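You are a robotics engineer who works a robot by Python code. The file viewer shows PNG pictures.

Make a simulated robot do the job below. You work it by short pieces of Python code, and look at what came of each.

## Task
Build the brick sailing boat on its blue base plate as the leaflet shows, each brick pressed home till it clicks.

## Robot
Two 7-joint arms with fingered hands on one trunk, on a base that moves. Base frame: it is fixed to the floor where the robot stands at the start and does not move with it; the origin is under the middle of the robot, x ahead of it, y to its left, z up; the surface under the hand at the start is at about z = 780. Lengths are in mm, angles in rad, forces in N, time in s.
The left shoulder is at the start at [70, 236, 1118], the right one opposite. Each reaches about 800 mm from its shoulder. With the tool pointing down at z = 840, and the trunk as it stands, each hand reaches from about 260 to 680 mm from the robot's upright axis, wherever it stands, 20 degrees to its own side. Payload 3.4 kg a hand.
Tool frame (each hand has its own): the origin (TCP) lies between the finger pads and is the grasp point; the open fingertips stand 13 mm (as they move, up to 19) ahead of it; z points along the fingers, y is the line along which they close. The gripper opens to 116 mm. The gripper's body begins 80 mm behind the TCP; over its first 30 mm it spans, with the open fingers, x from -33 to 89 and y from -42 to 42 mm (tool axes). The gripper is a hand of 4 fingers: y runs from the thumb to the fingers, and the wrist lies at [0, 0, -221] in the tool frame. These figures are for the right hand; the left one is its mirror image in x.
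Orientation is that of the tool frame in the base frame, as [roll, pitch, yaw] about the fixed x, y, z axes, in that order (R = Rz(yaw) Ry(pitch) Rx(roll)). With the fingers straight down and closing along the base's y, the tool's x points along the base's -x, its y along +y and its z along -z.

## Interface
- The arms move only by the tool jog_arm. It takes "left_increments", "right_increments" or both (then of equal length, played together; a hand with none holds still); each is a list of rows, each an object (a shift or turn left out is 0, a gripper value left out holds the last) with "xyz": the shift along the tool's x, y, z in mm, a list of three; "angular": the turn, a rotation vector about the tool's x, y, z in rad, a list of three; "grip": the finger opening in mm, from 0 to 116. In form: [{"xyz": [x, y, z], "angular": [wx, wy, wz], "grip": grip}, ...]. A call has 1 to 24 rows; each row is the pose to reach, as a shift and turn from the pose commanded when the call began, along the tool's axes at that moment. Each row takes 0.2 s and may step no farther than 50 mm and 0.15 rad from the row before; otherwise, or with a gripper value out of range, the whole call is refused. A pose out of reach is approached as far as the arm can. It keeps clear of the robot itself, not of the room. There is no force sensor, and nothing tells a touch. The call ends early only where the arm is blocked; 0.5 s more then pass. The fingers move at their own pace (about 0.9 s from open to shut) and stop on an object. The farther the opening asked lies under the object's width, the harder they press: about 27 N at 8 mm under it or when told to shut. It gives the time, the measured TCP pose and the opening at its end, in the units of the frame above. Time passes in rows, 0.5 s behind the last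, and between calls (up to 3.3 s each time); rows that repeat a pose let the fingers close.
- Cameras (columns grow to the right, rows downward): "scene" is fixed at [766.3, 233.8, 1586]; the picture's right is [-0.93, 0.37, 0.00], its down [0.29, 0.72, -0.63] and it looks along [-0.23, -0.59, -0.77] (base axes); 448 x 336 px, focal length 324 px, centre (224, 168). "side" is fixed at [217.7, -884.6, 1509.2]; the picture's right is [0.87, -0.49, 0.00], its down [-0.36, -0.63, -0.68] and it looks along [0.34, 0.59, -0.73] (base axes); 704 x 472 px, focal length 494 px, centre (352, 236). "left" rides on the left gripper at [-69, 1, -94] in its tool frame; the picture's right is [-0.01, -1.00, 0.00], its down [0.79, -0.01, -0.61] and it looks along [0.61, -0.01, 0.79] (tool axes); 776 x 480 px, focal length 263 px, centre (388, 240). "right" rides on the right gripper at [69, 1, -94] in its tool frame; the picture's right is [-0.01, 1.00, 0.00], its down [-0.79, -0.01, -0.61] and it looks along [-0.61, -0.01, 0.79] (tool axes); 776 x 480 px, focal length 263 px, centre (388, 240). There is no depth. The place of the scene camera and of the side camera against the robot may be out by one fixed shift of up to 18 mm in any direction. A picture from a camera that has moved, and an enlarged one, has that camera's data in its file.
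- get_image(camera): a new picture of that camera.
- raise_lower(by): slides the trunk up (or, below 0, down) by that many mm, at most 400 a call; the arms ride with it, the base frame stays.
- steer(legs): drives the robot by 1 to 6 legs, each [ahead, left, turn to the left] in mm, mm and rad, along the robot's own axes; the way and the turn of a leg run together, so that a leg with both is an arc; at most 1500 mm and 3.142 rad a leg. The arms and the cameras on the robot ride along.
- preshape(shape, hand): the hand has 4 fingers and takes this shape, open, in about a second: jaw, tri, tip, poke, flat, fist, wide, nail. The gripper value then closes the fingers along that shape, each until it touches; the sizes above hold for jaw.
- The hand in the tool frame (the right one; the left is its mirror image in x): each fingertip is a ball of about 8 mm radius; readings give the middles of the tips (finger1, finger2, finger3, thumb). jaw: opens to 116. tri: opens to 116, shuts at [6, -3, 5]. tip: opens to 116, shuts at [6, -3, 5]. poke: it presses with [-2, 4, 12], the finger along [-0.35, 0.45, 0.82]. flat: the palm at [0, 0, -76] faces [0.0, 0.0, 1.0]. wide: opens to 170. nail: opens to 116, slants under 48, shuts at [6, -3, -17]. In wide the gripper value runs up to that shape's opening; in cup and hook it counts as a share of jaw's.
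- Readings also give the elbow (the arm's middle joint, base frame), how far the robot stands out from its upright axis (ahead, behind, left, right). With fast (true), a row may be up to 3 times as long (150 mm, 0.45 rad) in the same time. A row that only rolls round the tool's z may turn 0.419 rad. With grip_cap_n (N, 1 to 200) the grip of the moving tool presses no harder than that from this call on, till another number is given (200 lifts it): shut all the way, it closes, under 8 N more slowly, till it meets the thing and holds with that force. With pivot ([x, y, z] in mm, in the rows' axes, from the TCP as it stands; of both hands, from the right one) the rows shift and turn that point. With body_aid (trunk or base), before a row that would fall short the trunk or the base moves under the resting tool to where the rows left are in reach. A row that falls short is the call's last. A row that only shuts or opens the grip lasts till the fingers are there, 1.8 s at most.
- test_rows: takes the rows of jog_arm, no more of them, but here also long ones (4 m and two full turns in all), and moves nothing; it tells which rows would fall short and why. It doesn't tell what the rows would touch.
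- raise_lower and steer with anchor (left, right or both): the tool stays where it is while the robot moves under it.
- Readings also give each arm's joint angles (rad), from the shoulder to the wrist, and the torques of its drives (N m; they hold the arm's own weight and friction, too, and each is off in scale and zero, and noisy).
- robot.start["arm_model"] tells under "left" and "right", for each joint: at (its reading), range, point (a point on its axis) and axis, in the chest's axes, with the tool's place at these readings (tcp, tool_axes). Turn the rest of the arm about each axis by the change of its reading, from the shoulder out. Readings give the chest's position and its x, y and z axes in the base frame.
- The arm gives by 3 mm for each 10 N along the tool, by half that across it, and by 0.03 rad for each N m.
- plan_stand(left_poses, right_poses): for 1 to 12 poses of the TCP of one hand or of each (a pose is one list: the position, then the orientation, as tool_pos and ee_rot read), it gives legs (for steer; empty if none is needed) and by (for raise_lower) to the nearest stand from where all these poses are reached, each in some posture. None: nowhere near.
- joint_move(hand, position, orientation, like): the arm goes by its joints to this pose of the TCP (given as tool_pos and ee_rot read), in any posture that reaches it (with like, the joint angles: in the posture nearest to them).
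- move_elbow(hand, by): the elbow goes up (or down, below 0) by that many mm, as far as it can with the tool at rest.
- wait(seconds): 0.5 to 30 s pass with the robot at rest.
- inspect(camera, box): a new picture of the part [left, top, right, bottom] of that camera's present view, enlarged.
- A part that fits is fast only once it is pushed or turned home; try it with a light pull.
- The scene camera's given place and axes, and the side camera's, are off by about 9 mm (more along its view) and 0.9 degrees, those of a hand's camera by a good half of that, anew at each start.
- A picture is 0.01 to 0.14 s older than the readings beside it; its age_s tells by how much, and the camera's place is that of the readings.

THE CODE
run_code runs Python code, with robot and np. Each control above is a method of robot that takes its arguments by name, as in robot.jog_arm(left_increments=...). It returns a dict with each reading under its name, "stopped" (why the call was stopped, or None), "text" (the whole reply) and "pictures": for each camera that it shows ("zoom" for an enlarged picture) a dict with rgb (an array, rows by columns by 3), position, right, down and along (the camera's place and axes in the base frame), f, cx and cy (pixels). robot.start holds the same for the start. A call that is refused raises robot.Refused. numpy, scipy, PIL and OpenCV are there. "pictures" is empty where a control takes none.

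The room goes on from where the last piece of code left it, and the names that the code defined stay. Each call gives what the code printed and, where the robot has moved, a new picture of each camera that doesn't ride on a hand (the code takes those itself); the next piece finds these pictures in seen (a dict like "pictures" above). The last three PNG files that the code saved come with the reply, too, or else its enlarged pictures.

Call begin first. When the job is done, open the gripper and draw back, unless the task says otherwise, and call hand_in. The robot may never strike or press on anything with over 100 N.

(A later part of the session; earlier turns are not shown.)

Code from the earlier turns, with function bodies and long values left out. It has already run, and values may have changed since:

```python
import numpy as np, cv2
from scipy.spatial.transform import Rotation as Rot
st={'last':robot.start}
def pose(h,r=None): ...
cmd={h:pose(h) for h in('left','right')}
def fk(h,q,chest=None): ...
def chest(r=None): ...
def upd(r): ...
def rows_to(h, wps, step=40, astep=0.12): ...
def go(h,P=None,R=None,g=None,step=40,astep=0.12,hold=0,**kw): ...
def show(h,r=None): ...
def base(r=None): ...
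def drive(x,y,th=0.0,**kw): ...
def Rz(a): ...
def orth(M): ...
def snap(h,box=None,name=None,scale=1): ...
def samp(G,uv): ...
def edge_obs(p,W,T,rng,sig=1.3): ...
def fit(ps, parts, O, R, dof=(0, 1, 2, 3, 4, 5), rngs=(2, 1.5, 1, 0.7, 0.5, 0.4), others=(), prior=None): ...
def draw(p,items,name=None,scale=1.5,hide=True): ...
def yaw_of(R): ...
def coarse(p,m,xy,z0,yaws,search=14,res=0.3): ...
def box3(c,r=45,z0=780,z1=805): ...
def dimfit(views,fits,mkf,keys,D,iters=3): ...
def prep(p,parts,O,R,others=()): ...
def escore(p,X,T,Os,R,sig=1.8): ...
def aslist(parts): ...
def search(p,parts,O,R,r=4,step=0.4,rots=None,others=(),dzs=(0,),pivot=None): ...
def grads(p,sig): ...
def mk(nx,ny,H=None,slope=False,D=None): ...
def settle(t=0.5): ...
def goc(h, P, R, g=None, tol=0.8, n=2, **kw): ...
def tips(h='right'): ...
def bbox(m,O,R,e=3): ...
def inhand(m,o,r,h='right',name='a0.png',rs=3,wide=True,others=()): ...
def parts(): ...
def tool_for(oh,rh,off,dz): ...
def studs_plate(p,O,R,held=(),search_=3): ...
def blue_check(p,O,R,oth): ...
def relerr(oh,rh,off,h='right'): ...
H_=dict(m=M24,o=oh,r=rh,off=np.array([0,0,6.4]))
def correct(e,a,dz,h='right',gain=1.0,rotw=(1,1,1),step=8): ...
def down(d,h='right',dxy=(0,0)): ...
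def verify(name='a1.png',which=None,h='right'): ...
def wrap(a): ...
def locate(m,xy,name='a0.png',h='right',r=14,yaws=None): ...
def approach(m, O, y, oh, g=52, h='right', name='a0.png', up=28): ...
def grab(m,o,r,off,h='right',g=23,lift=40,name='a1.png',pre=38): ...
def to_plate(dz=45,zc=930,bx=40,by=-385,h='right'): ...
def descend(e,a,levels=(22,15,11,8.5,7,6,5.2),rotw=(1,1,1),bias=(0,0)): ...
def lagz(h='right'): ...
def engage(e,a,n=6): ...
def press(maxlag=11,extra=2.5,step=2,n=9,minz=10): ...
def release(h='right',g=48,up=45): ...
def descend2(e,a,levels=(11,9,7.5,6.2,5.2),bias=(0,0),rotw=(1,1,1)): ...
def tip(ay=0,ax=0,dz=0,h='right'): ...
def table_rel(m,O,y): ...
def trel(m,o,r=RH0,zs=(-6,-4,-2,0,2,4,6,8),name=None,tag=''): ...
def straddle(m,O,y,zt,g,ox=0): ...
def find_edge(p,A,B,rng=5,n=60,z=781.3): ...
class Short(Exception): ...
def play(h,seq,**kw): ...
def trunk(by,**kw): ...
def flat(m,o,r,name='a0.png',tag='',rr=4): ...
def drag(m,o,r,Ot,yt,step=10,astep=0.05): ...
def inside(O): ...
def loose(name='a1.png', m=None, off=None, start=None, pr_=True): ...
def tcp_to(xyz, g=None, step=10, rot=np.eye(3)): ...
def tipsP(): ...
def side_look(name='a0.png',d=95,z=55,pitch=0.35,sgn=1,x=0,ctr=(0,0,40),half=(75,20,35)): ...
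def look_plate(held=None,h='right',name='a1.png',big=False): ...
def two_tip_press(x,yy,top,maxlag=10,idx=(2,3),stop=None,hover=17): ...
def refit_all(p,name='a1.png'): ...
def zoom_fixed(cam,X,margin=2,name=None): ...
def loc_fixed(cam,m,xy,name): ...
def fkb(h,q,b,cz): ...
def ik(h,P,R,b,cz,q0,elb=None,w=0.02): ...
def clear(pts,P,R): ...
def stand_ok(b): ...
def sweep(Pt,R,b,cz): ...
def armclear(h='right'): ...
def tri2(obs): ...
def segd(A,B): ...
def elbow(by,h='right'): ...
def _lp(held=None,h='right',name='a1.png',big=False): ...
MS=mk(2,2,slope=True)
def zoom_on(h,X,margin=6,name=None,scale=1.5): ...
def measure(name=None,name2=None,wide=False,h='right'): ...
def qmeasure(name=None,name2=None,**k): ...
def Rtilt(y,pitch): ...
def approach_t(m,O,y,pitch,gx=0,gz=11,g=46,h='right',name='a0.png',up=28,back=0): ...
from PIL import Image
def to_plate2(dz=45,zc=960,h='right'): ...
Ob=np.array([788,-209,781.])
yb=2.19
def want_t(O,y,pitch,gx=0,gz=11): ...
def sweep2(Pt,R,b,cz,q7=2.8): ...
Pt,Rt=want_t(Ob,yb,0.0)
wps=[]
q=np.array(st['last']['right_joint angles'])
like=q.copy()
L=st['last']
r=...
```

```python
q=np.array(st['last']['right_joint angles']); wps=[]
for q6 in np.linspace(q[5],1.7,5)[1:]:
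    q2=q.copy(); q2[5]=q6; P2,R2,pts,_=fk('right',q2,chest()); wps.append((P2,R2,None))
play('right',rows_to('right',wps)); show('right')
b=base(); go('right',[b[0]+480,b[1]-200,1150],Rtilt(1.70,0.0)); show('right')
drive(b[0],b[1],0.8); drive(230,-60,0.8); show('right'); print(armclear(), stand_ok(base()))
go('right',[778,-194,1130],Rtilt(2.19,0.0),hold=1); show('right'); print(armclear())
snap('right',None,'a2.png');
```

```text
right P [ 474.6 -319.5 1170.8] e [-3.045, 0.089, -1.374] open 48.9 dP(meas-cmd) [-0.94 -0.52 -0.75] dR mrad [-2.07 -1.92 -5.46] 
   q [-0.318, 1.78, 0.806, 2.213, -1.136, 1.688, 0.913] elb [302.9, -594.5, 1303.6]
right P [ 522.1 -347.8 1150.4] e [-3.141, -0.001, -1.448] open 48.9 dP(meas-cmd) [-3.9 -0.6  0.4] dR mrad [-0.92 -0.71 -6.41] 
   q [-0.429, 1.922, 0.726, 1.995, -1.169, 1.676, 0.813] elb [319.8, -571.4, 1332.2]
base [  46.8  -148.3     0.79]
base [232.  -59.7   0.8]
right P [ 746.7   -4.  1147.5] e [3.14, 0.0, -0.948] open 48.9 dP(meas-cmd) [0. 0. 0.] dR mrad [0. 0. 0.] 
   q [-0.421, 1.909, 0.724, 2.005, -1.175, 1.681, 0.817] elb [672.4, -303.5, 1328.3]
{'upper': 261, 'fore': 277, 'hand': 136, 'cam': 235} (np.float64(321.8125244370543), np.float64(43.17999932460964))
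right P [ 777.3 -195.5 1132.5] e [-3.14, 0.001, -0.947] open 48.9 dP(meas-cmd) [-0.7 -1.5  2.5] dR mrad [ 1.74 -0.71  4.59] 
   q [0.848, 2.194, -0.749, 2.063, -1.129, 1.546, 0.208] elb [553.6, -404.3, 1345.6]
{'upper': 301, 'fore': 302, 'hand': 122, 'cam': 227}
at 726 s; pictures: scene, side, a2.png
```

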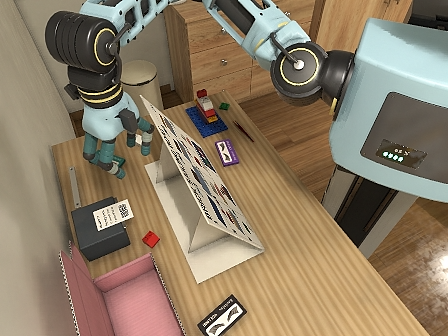

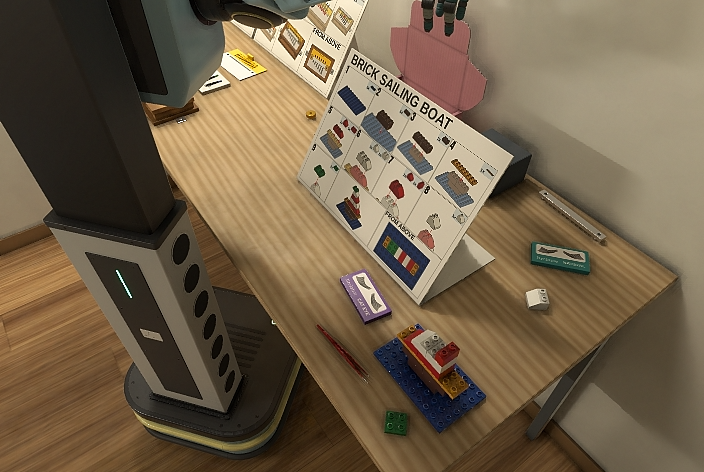

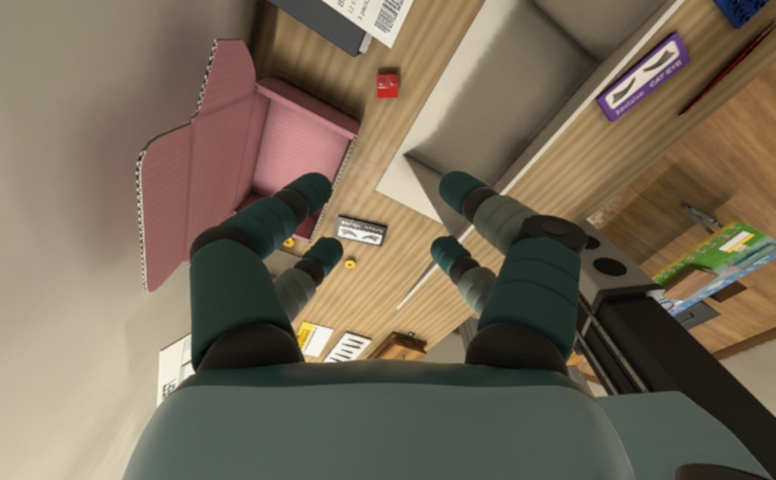

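```python
elbow(80)
for z in (1080,1030,980):
    go('right',[780,-195,z],hold=1); print(z,armclear(),st['last']['right_elbow'],st['last']['right_joint angles'])
snap('right',None,'a2.png')
O,y=locate(MS,(788,-209),yaws=np.arange(1.6,2.8,0.03))
```

```text
elbow [526.1, -356.5, 1425.9] tcp moved [-1.1  0.2 -1.6] {'upper': 301, 'fore': 316, 'hand': 120, 'cam': 226} [0.497, 2.473, -0.679, 2.065, -0.864, 1.264, 0.026]
1080 {'upper': 300, 'fore': 266, 'hand': 96, 'cam': 188} [546.3, -373.9, 1396.5] [0.555, 2.346, -0.785, 2.115, -1.033, 1.204, 0.117]
1030 {'upper': 300, 'fore': 221, 'hand': 89, 'cam': 155} [562.4, -370.1, 1388.2] [0.503, 2.29, -0.871, 2.147, -1.127, 1.072, 0.159]
980 {'upper': 300, 'fore': 177, 'hand': 87, 'cam': 132} [585.9, -367.1, 1376.8] [0.422, 2.204, -0.93, 2.14, -1.236, 0.949, 0.218]
found [ 786.17 -207.48  780.15] yaw 2.200 ring 0.59 [0.755, 0.493] {'n': 266, 'inl': 0.71, 'med': 0.07}
at 730 s; pictures: scene, side, a2.png, a0.png
```

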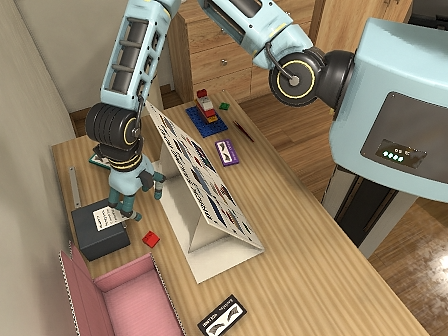

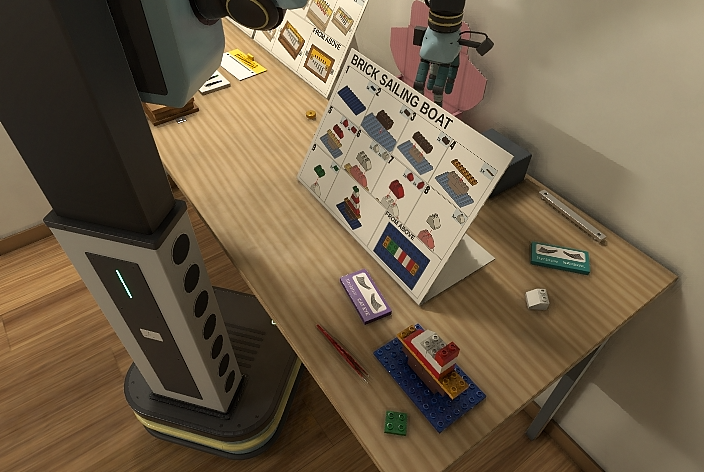

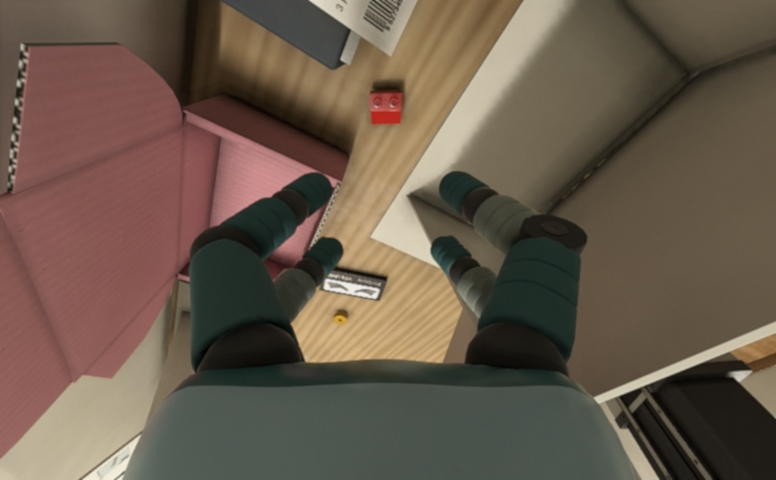

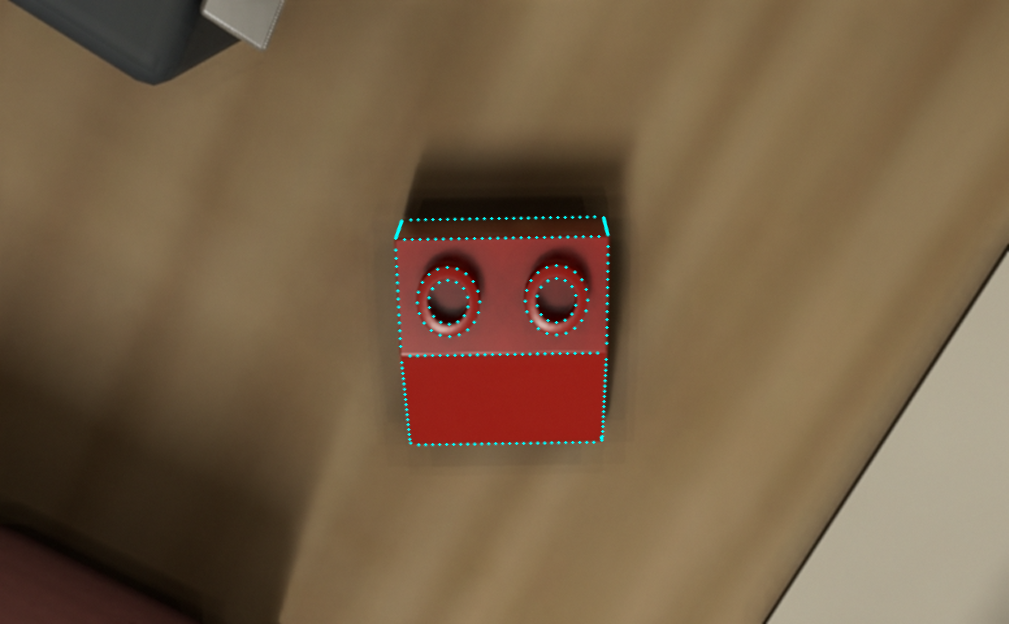

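```python
pA=snap('right',None,'a0.png',2)
go('right',[776,-200,915],hold=1); print(armclear(),st['last']['right_elbow'],st['last']['right_joint angles'])
pB=snap('right',None,'a1.png',2)
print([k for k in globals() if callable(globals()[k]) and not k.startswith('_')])
```

```text
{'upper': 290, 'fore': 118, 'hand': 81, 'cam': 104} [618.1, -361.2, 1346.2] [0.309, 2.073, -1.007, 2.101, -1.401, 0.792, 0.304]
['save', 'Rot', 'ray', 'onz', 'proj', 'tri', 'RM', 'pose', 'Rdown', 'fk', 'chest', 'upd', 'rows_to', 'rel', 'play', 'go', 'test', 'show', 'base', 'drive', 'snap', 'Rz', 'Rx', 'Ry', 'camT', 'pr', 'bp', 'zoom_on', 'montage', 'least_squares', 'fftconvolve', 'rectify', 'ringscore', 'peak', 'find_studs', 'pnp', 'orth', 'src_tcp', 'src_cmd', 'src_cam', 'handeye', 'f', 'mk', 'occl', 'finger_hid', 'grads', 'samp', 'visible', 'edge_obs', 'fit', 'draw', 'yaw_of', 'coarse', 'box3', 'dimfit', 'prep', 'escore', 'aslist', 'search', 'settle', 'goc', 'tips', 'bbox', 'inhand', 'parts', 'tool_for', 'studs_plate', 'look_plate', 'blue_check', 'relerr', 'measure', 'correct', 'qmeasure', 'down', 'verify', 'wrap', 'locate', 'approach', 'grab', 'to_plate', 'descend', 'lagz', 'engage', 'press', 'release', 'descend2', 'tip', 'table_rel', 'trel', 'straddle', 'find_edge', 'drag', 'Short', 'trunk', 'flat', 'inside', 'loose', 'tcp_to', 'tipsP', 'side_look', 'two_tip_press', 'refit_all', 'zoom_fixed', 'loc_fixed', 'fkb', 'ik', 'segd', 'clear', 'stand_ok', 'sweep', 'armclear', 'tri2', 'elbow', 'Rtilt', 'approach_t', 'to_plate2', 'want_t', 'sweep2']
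at 731 s; pictures: scene, side, a0.png, a1.png
```

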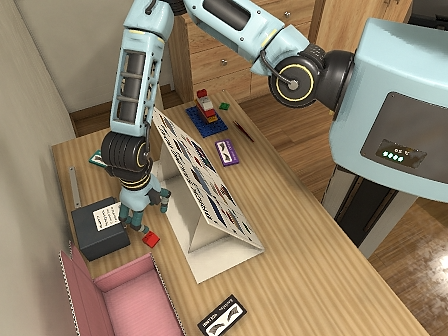

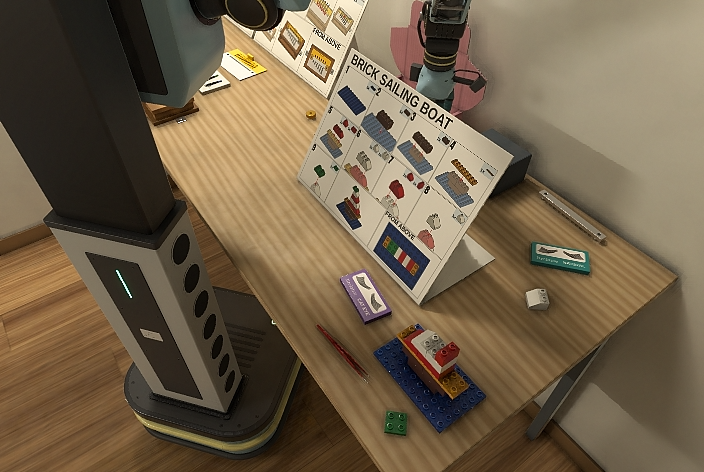

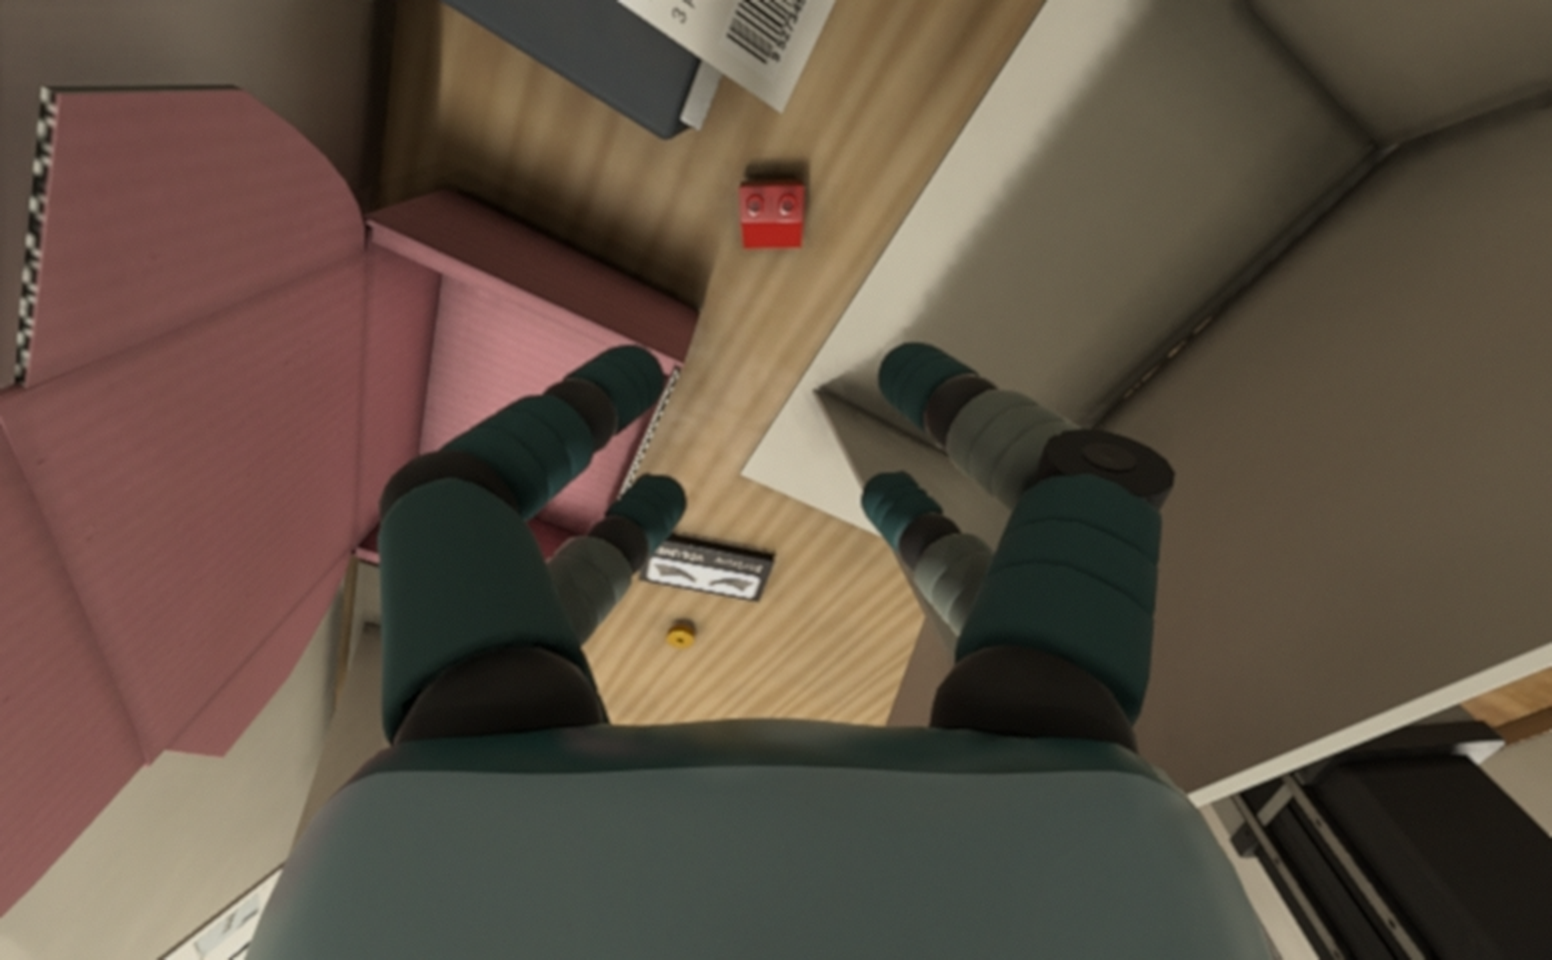

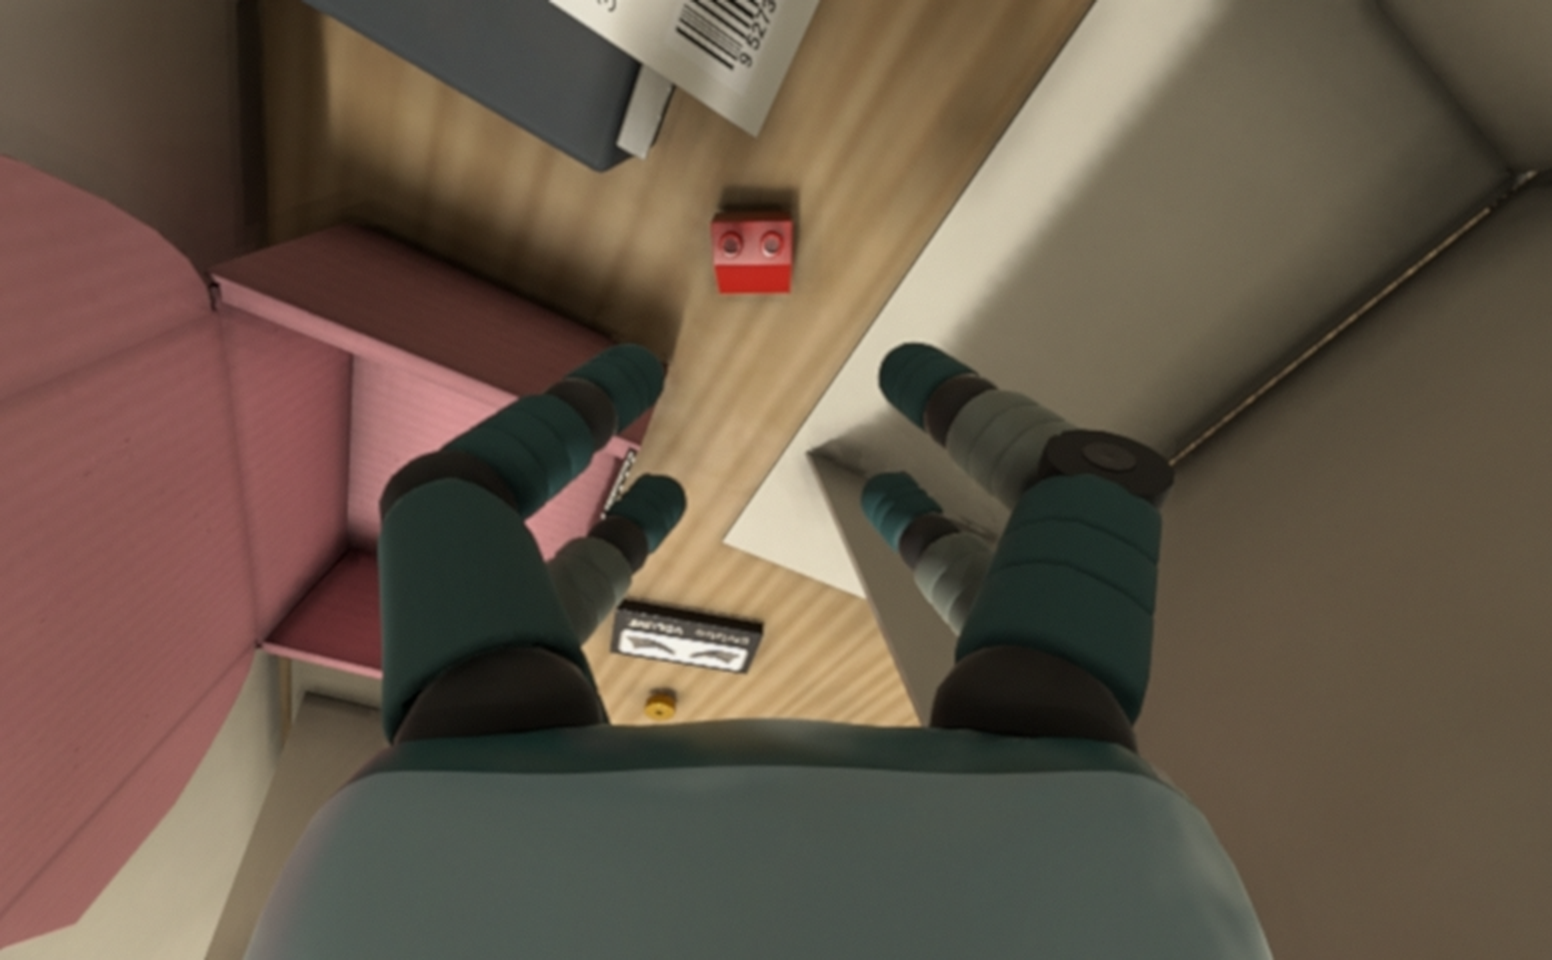

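```python
def rayp(p,u,v):
    d=np.array(p['along'])+np.array(p['right'])*(u-p['cx'])/p['f']+np.array(p['down'])*(v-p['cy'])/p['f']; return np.array(p['position'],float),d/np.linalg.norm(d)
def triang(obs):
    A=np.zeros((3,3)); b=np.zeros(3)
    for p,u,v in obs:
        o,d=rayp(p,u,v); M=np.eye(3)-np.outer(d,d); A+=M; b+=M@o
    return np.linalg.solve(A,b)
def plane(p,u,v,z):
    o,d=rayp(p,u,v); return o+d*(z-o[2])/d[2]
Pt,Rt=want_t(O,y,0.0); print('TCP',Pt)
for nm,a_,b_ in (('pink top corner',(683,361),(642,446)),('pink top far',(367,220),(211,273)),('label corner',(781,112),(756,136)),('tear bar',(699,129),(644,158)),('printer corner',(667,139),(602,172)),('support tip',(814,390),(806,453))):
    X=triang([(pA,a_[0]/2,a_[1]/2),(pB,b_[0]/2,b_[1]/2)]); print(nm,X,'in tool',Rt.T@(X-Pt))
for nm,p_,u,v in (('pink bottom corner',pA,698,311),('pink bottom far',pA,446,191),('pink bottom far',pB,352,224)):
    X=plane(p_,u/2,v/2,781); print(nm,X,'in tool',Rt.T@(X-Pt))
```

```text
TCP [ 774.99 -192.13  796.15]
pink top corner [ 790.92 -141.21  844.9 ] in tool [-31.77 -42.86 -48.74]
pink top far [ 929.18 -117.61  838.47] in tool [  30.58 -168.5   -42.31]
label corner [ 809.67 -246.71  843.1 ] in tool [ 64.54   4.12 -46.95]
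tear bar [ 831.85 -224.61  840.63] in tool [ 59.74 -26.83 -44.47]
printer corner [ 840.19 -214.63  839.57] in tool [ 56.59 -39.45 -43.41]
support tip [ 706.54 -138.17  775.58] in tool [-83.91  23.54  20.58]
pink bottom corner [ 792.74 -141.98  781.  ] in tool [-30.08 -43.89  15.15]
pink bottom far [ 926.21 -121.94  781.  ] in tool [  32.33 -163.55   15.15]
pink bottom far [ 923.7  -124.85  781.  ] in tool [  33.2  -159.81   15.15]
at 731 s; pictures: none, as the robot has not moved
```

```python
elbow(70)
Pt,Rt=want_t(O,y,0.04,gx=-8,gz=12); Pt=Pt+Rt@[0,1.5,0]; print(Pt)
for z in (885,855):
    go('right',[Pt[0],Pt[1],z],Rt,g=40,step=15,hold=1); print(z,armclear(),st['last']['right_elbow'],st['last']['right_joint angles'])
O,y=locate(MS,O[:2],yaws=np.arange(2.0,2.4,0.02),r=6)
pC=snap('right',None,'a1.png',2)
r=robot.inspect(camera='scene',box=[60,130,220,290]); Image.fromarray(r['pictures']['zoom']['rgb']).save('a2.png')
```

```text
elbow [645.6, -255.3, 1413.2] tcp moved [ 1.6 -0.3  0.5] {'upper': 296, 'fore': 118, 'hand': 82, 'cam': 105} [-0.321, 2.414, -0.75, 2.101, -0.73, 0.377, -0.105]
[ 778.61 -199.65  797.91]
885 {'upper': 288, 'fore': 105, 'hand': 89, 'cam': 111} [664.3, -264.5, 1384.5] [-0.394, 2.299, -0.712, 2.019, -0.754, 0.363, -0.127]
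855 {'upper': 277, 'fore': 95, 'hand': 92, 'cam': 122} [677.9, -257.2, 1359.6] [-0.529, 2.244, -0.634, 1.963, -0.785, 0.311, -0.093]
found [ 788.2  -208.26  781.25] yaw 2.201 ring 0.68 [0.762, 0.691] {'n': 263, 'inl': 0.8, 'med': 0.054}
at 735 s; pictures: scene, side, a0.png, a1.png, a2.png
```

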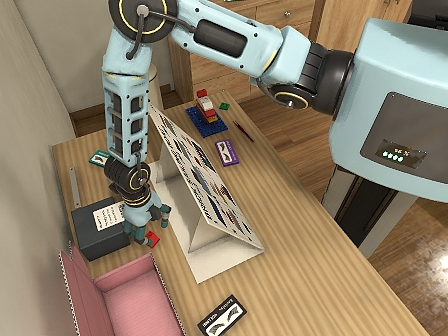

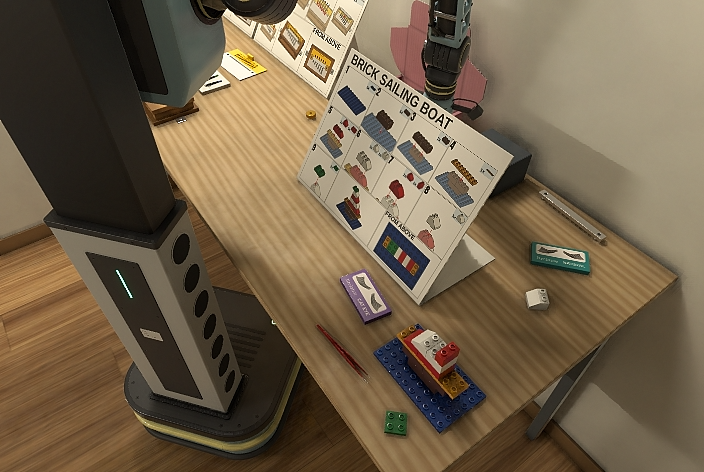

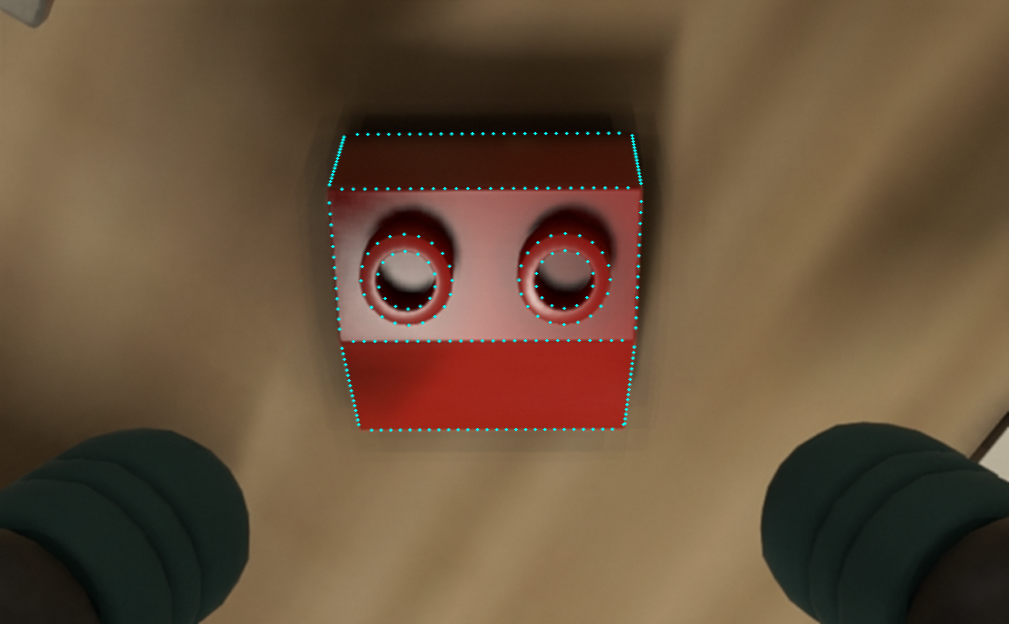

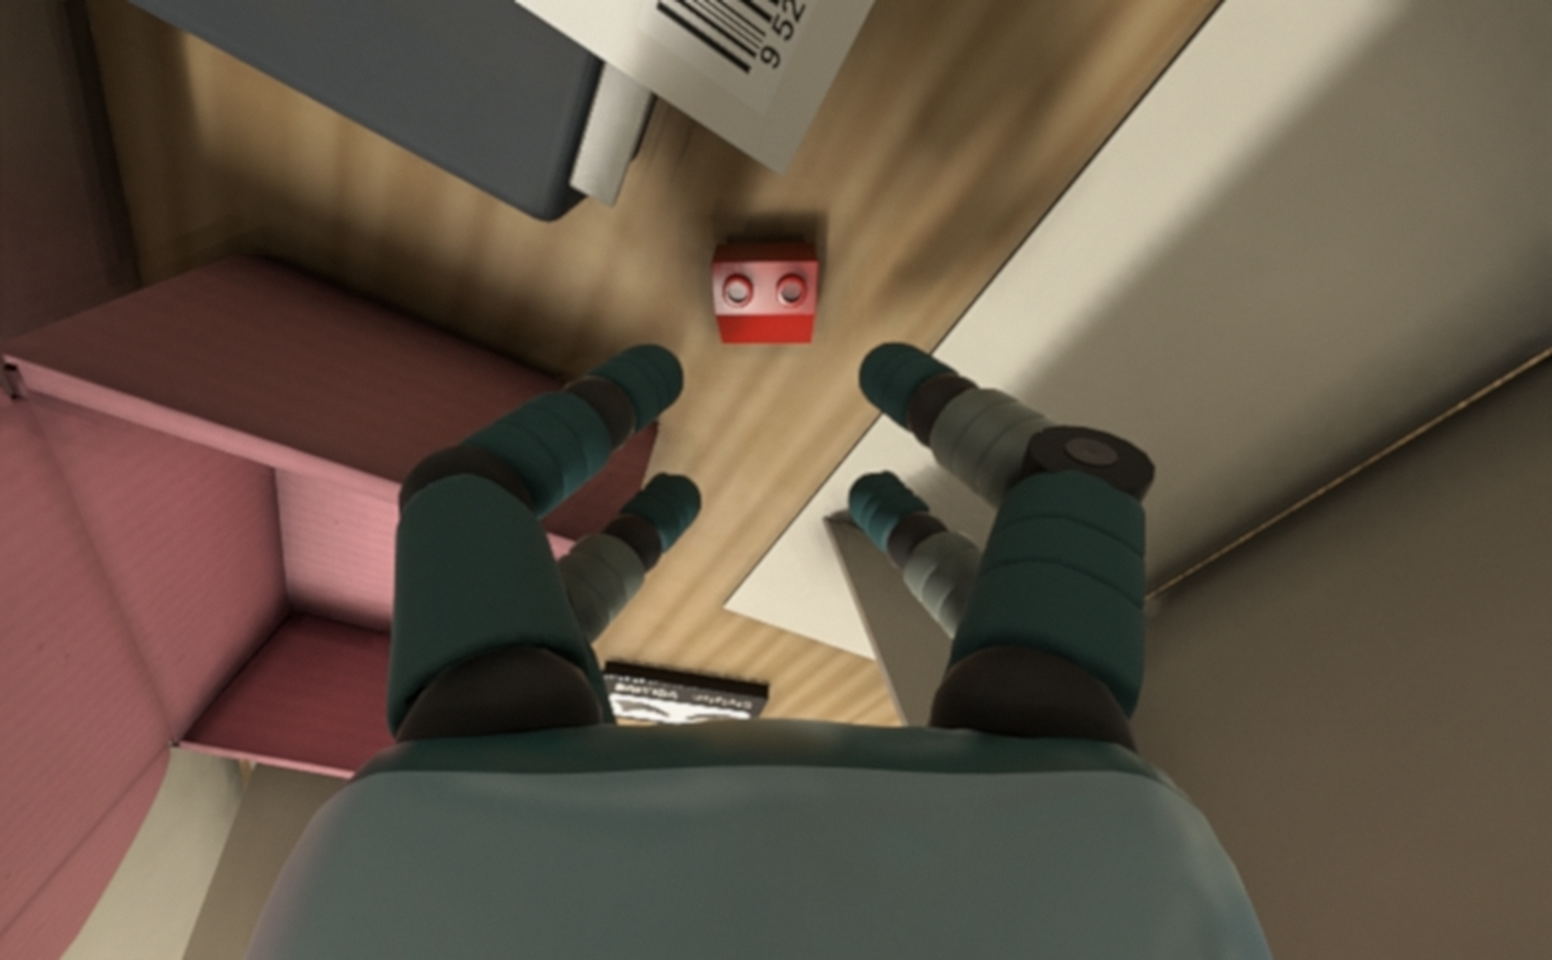

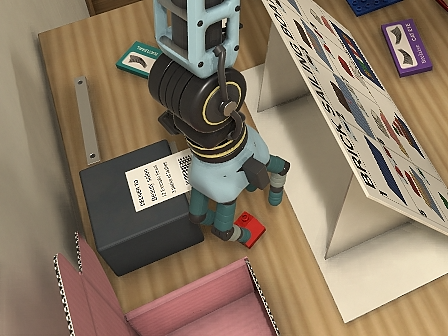

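```python
def refit(m,O,y,name=None,mg=6):
    p=zoom_on('right',bbox(m,O,Rz(y),mg),margin=3)
    O,R,s=search(p,m,O,Rz(y),r=3); O,R,info=fit(p,m,O,R,dof=(0,1,2,5),rngs=(.8,.6,.4))
    P,Rm=pose('right'); gp=R.T@(P+Rm@[19,0,5]-O); print('brick',O,'%.3f'%yaw_of(R),'pinch pt',gp,info['inl'],armclear(),'lag',pose('right')[0]-cmd['right'][0])
    if name: draw(p,[(m,O,R)],name,1.3)
    return O,yaw_of(R),gp
for dz in (32,20,10):
    Pw,Rw=want_t(O,y,0.04,gx=-8,gz=12); Pw=Pw+Rw@[0,1.2,0]; P,Rm=pose('right')
    go('right',cmd['right'][0]+(Pw+[0,0,dz]-P),orth(Rw@Rm.T@cmd['right'][1]),step=7,hold=1)
    O,y,gp=refit(MS,O,y,'a0.png',14)
pC=snap('right',None,'a1.png',2)
r=robot.inspect(camera='scene',box=[90,190,190,290]); Image.fromarray(r['pictures']['zoom']['rgb']).resize((896,672)).save('a2.png')
```

```text
brick [ 787.28 -207.63  780.42] 2.199 pinch pt [-7.31  2.73 45.6 ] 0.83 {'upper': 266, 'fore': 89, 'hand': 93, 'cam': 134} lag [-2.79  0.11  1.89]
brick [ 787.68 -208.88  780.41] 2.195 pinch pt [-8.59  0.15 31.31] 0.84 {'upper': 258, 'fore': 88, 'hand': 97, 'cam': 143} lag [-1.16 -0.98  1.21]
brick [ 788.57 -208.77  781.17] 2.196 pinch pt [-7.19  1.93 22.43] 0.82 {'upper': 253, 'fore': 85, 'hand': 97, 'cam': 146} lag [-1.46 -0.75  2.44]
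at 738 s; pictures: scene, side, a0.png, a1.png, a2.png
```

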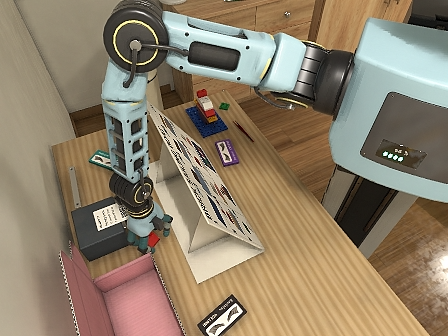

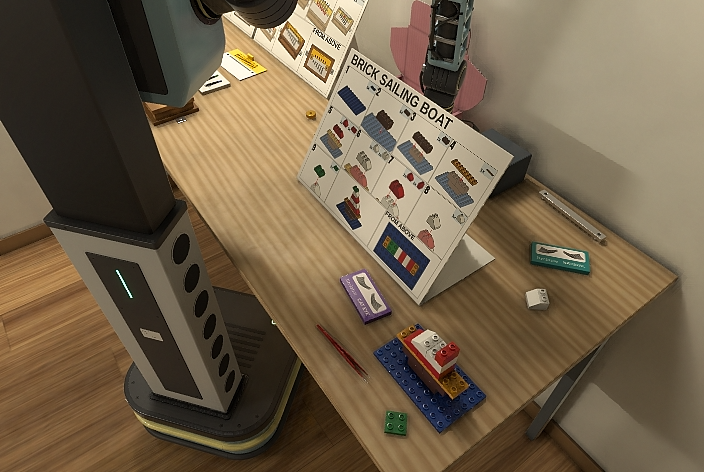

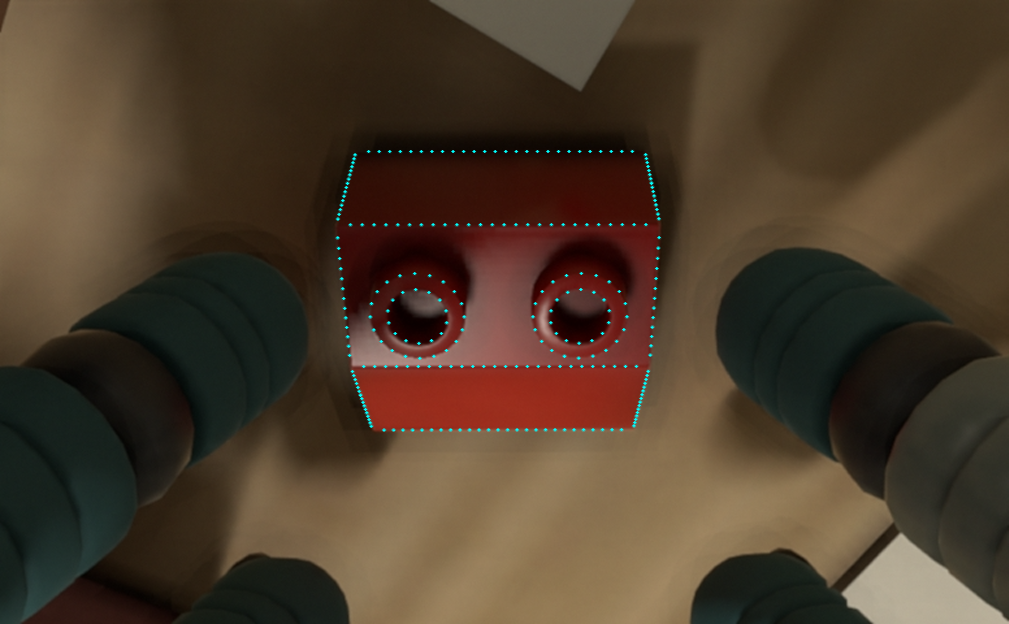

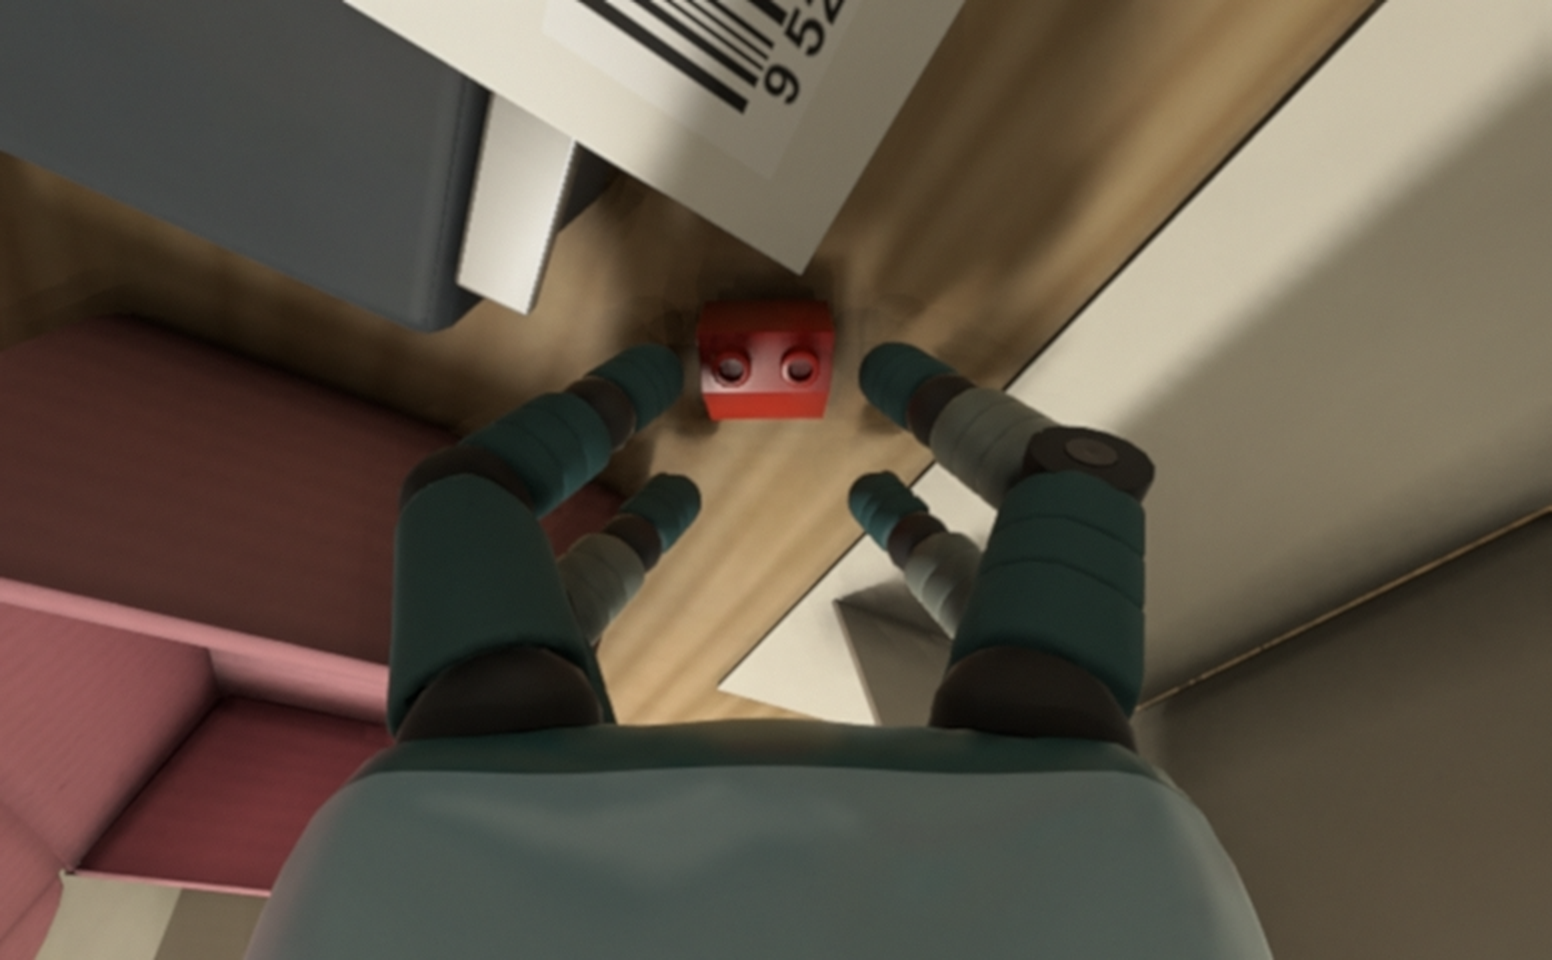

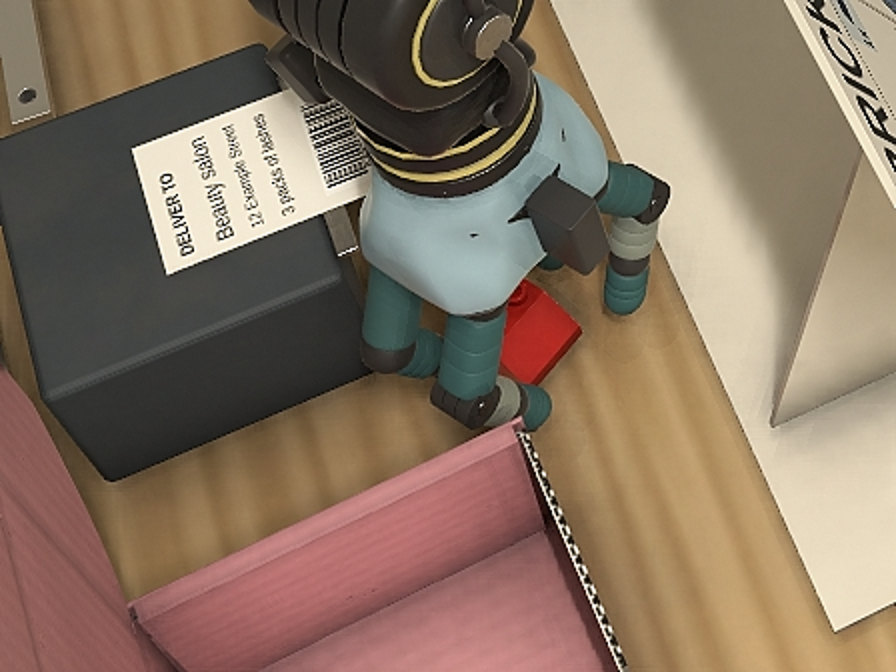

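```python
go('right',cmd['right'][0]+Rz(y)@[-7.5-gp[0],1.0-gp[1],12.5-gp[2]],step=4,hold=1)
O,y,gp=refit(MS,O,y,'a0.png',14)
if abs(gp[0]+7.5)<3 and abs(gp[1])<3 and gp[2]<15:
    P,Rm=pose('right'); o=Rm.T@(O-P); r=Rm.T@Rz(y)
    grab(MS,o,r,[0,0,89.6],g=10,lift=70,name='a1.png',pre=36); print(armclear())
```

```text
brick [ 788.12 -208.68  780.7 ] 2.199 pinch pt [-7.22  1.88 11.64] 0.84 {'upper': 246, 'fore': 82, 'hand': 99, 'cam': 151} lag [-2.8  -0.95  1.07]
   tips [[18.9, 21.3, 3.8], [-18.5, 5.0, 0.2], [-19.1, -4.7, -0.3], [18.3, -18.9, 3.0]] open 22.9
in hand [12.39 -0.15 15.65] tilt/yaw mrad [-33.6   59.86 -12.04] {'n': 244, 'inl': 0.91, 'med': 0.028}
{'upper': 282, 'fore': 103, 'hand': 94, 'cam': 120}
at 743 s; pictures: scene, side, a0.png, a1.png
```

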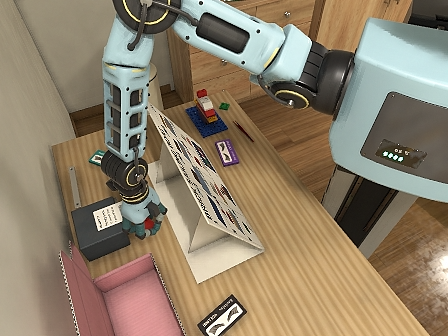

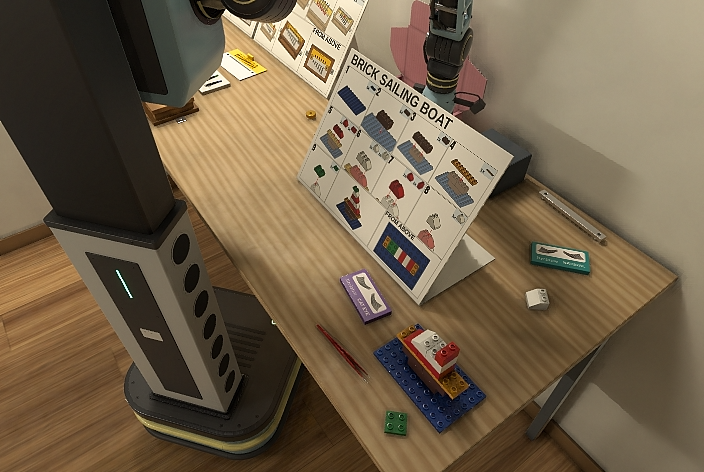

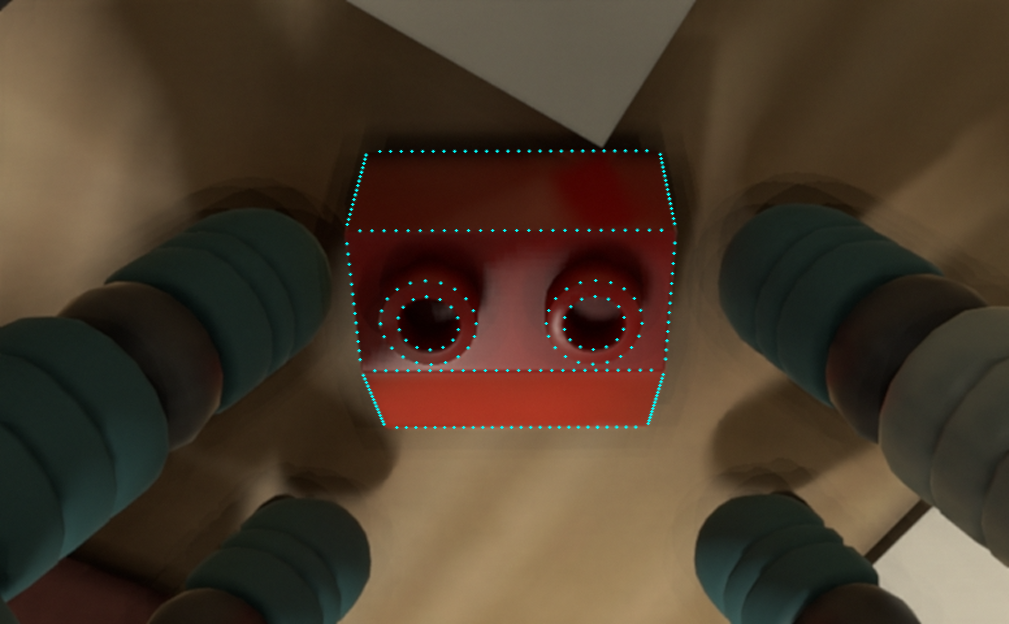

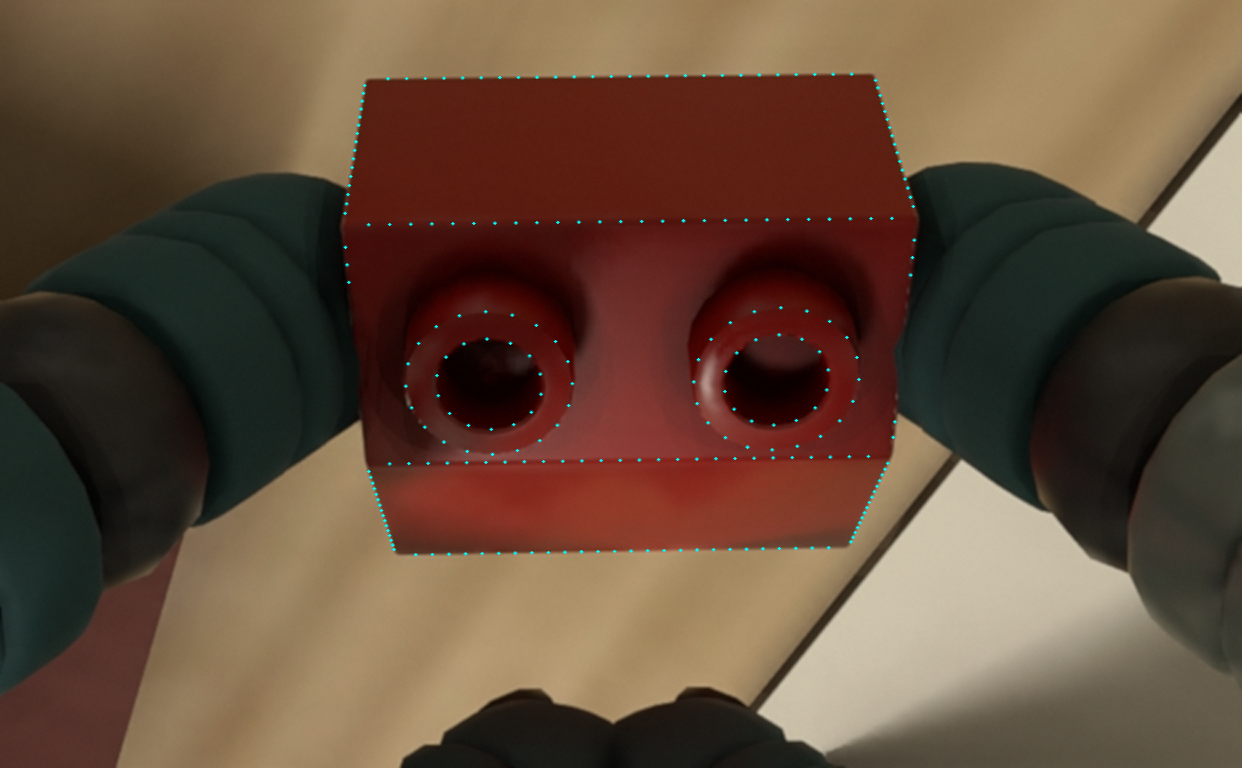

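```python
for z in (930,1000):
    go('right',[782,-198,z],step=25,hold=1); print(z,armclear(),st['last']['right_elbow'],st['last']['right_joint angles'])
elbow(-70)
for z in (1060,1130):
    go('right',[782,-198,z],step=25,hold=1); print(z,armclear(),st['last']['right_elbow'],st['last']['right_joint angles'])
elbow(-60)
drive(60,-100,0.8); show('right'); print(armclear())
drive(20,-250,0.2); show('right'); print(armclear())
H_['o'],H_['r'],_=inhand(MS,H_['o'],H_['r'],name='a0.png')
```

```text
930 {'upper': 297, 'fore': 140, 'hand': 93, 'cam': 119} [633.6, -273.3, 1412.5] [-0.208, 2.382, -0.777, 2.068, -0.71, 0.492, -0.168]
1000 {'upper': 301, 'fore': 197, 'hand': 91, 'cam': 144} [586.5, -304.2, 1436.3] [0.087, 2.454, -0.829, 2.11, -0.766, 0.735, -0.129]
elbow [577.1, -379.0, 1365.4] tcp moved [ 0.3 -0.2 -0.1] {'upper': 300, 'fore': 197, 'hand': 92, 'cam': 144} [0.536, 2.204, -0.972, 2.108, -1.178, 1.033, 0.131]
1060 {'upper': 300, 'fore': 254, 'hand': 94, 'cam': 177} [555.1, -384.2, 1380.7] [0.613, 2.281, -0.864, 2.093, -1.072, 1.206, 0.094]
1130 {'upper': 300, 'fore': 314, 'hand': 123, 'cam': 228} [536.3, -385.6, 1391.3] [0.648, 2.342, -0.717, 2.028, -0.96, 1.391, 0.061]
elbow [553.1, -407.9, 1334.1] tcp moved [ 0.5 -0.1 -0.2] {'upper': 301, 'fore': 297, 'hand': 123, 'cam': 228} [0.915, 2.164, -0.794, 2.026, -1.131, 1.587, 0.173]
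base [  59.   -107.3     0.81]
right P [ 607.7 -240.7 1131.6] e [3.141, 0.036, -0.933] open 22.8 dP(meas-cmd) [0. 0. 0.] dR mrad [0. 0. 0.] 
   q [0.911, 2.164, -0.792, 2.026, -1.129, 1.587, 0.173] elb [381.4, -450.2, 1334.5]
{'upper': 437, 'fore': 315, 'hand': 116, 'cam': 188}
base [ -20.2  -224.9     0.19]
right P [ 348.4 -652.8 1132. ] e [-3.14, 0.039, -1.546] open 22.4 dP(meas-cmd) [0. 0. 0.] dR mrad [0. 0. 0.] 
   q [0.913, 2.164, -0.792, 2.026, -1.129, 1.585, 0.173] elb [42.2, -693.4, 1336.8]
{'upper': 630, 'fore': 512, 'hand': 398, 'cam': 481}
in hand [12.08 -0.55 15.66] tilt/yaw mrad [17.72 51.81 17.17] {'n': 244, 'inl': 0.91, 'med': 0.051}
at 754 s; pictures: scene, side, a0.png
```

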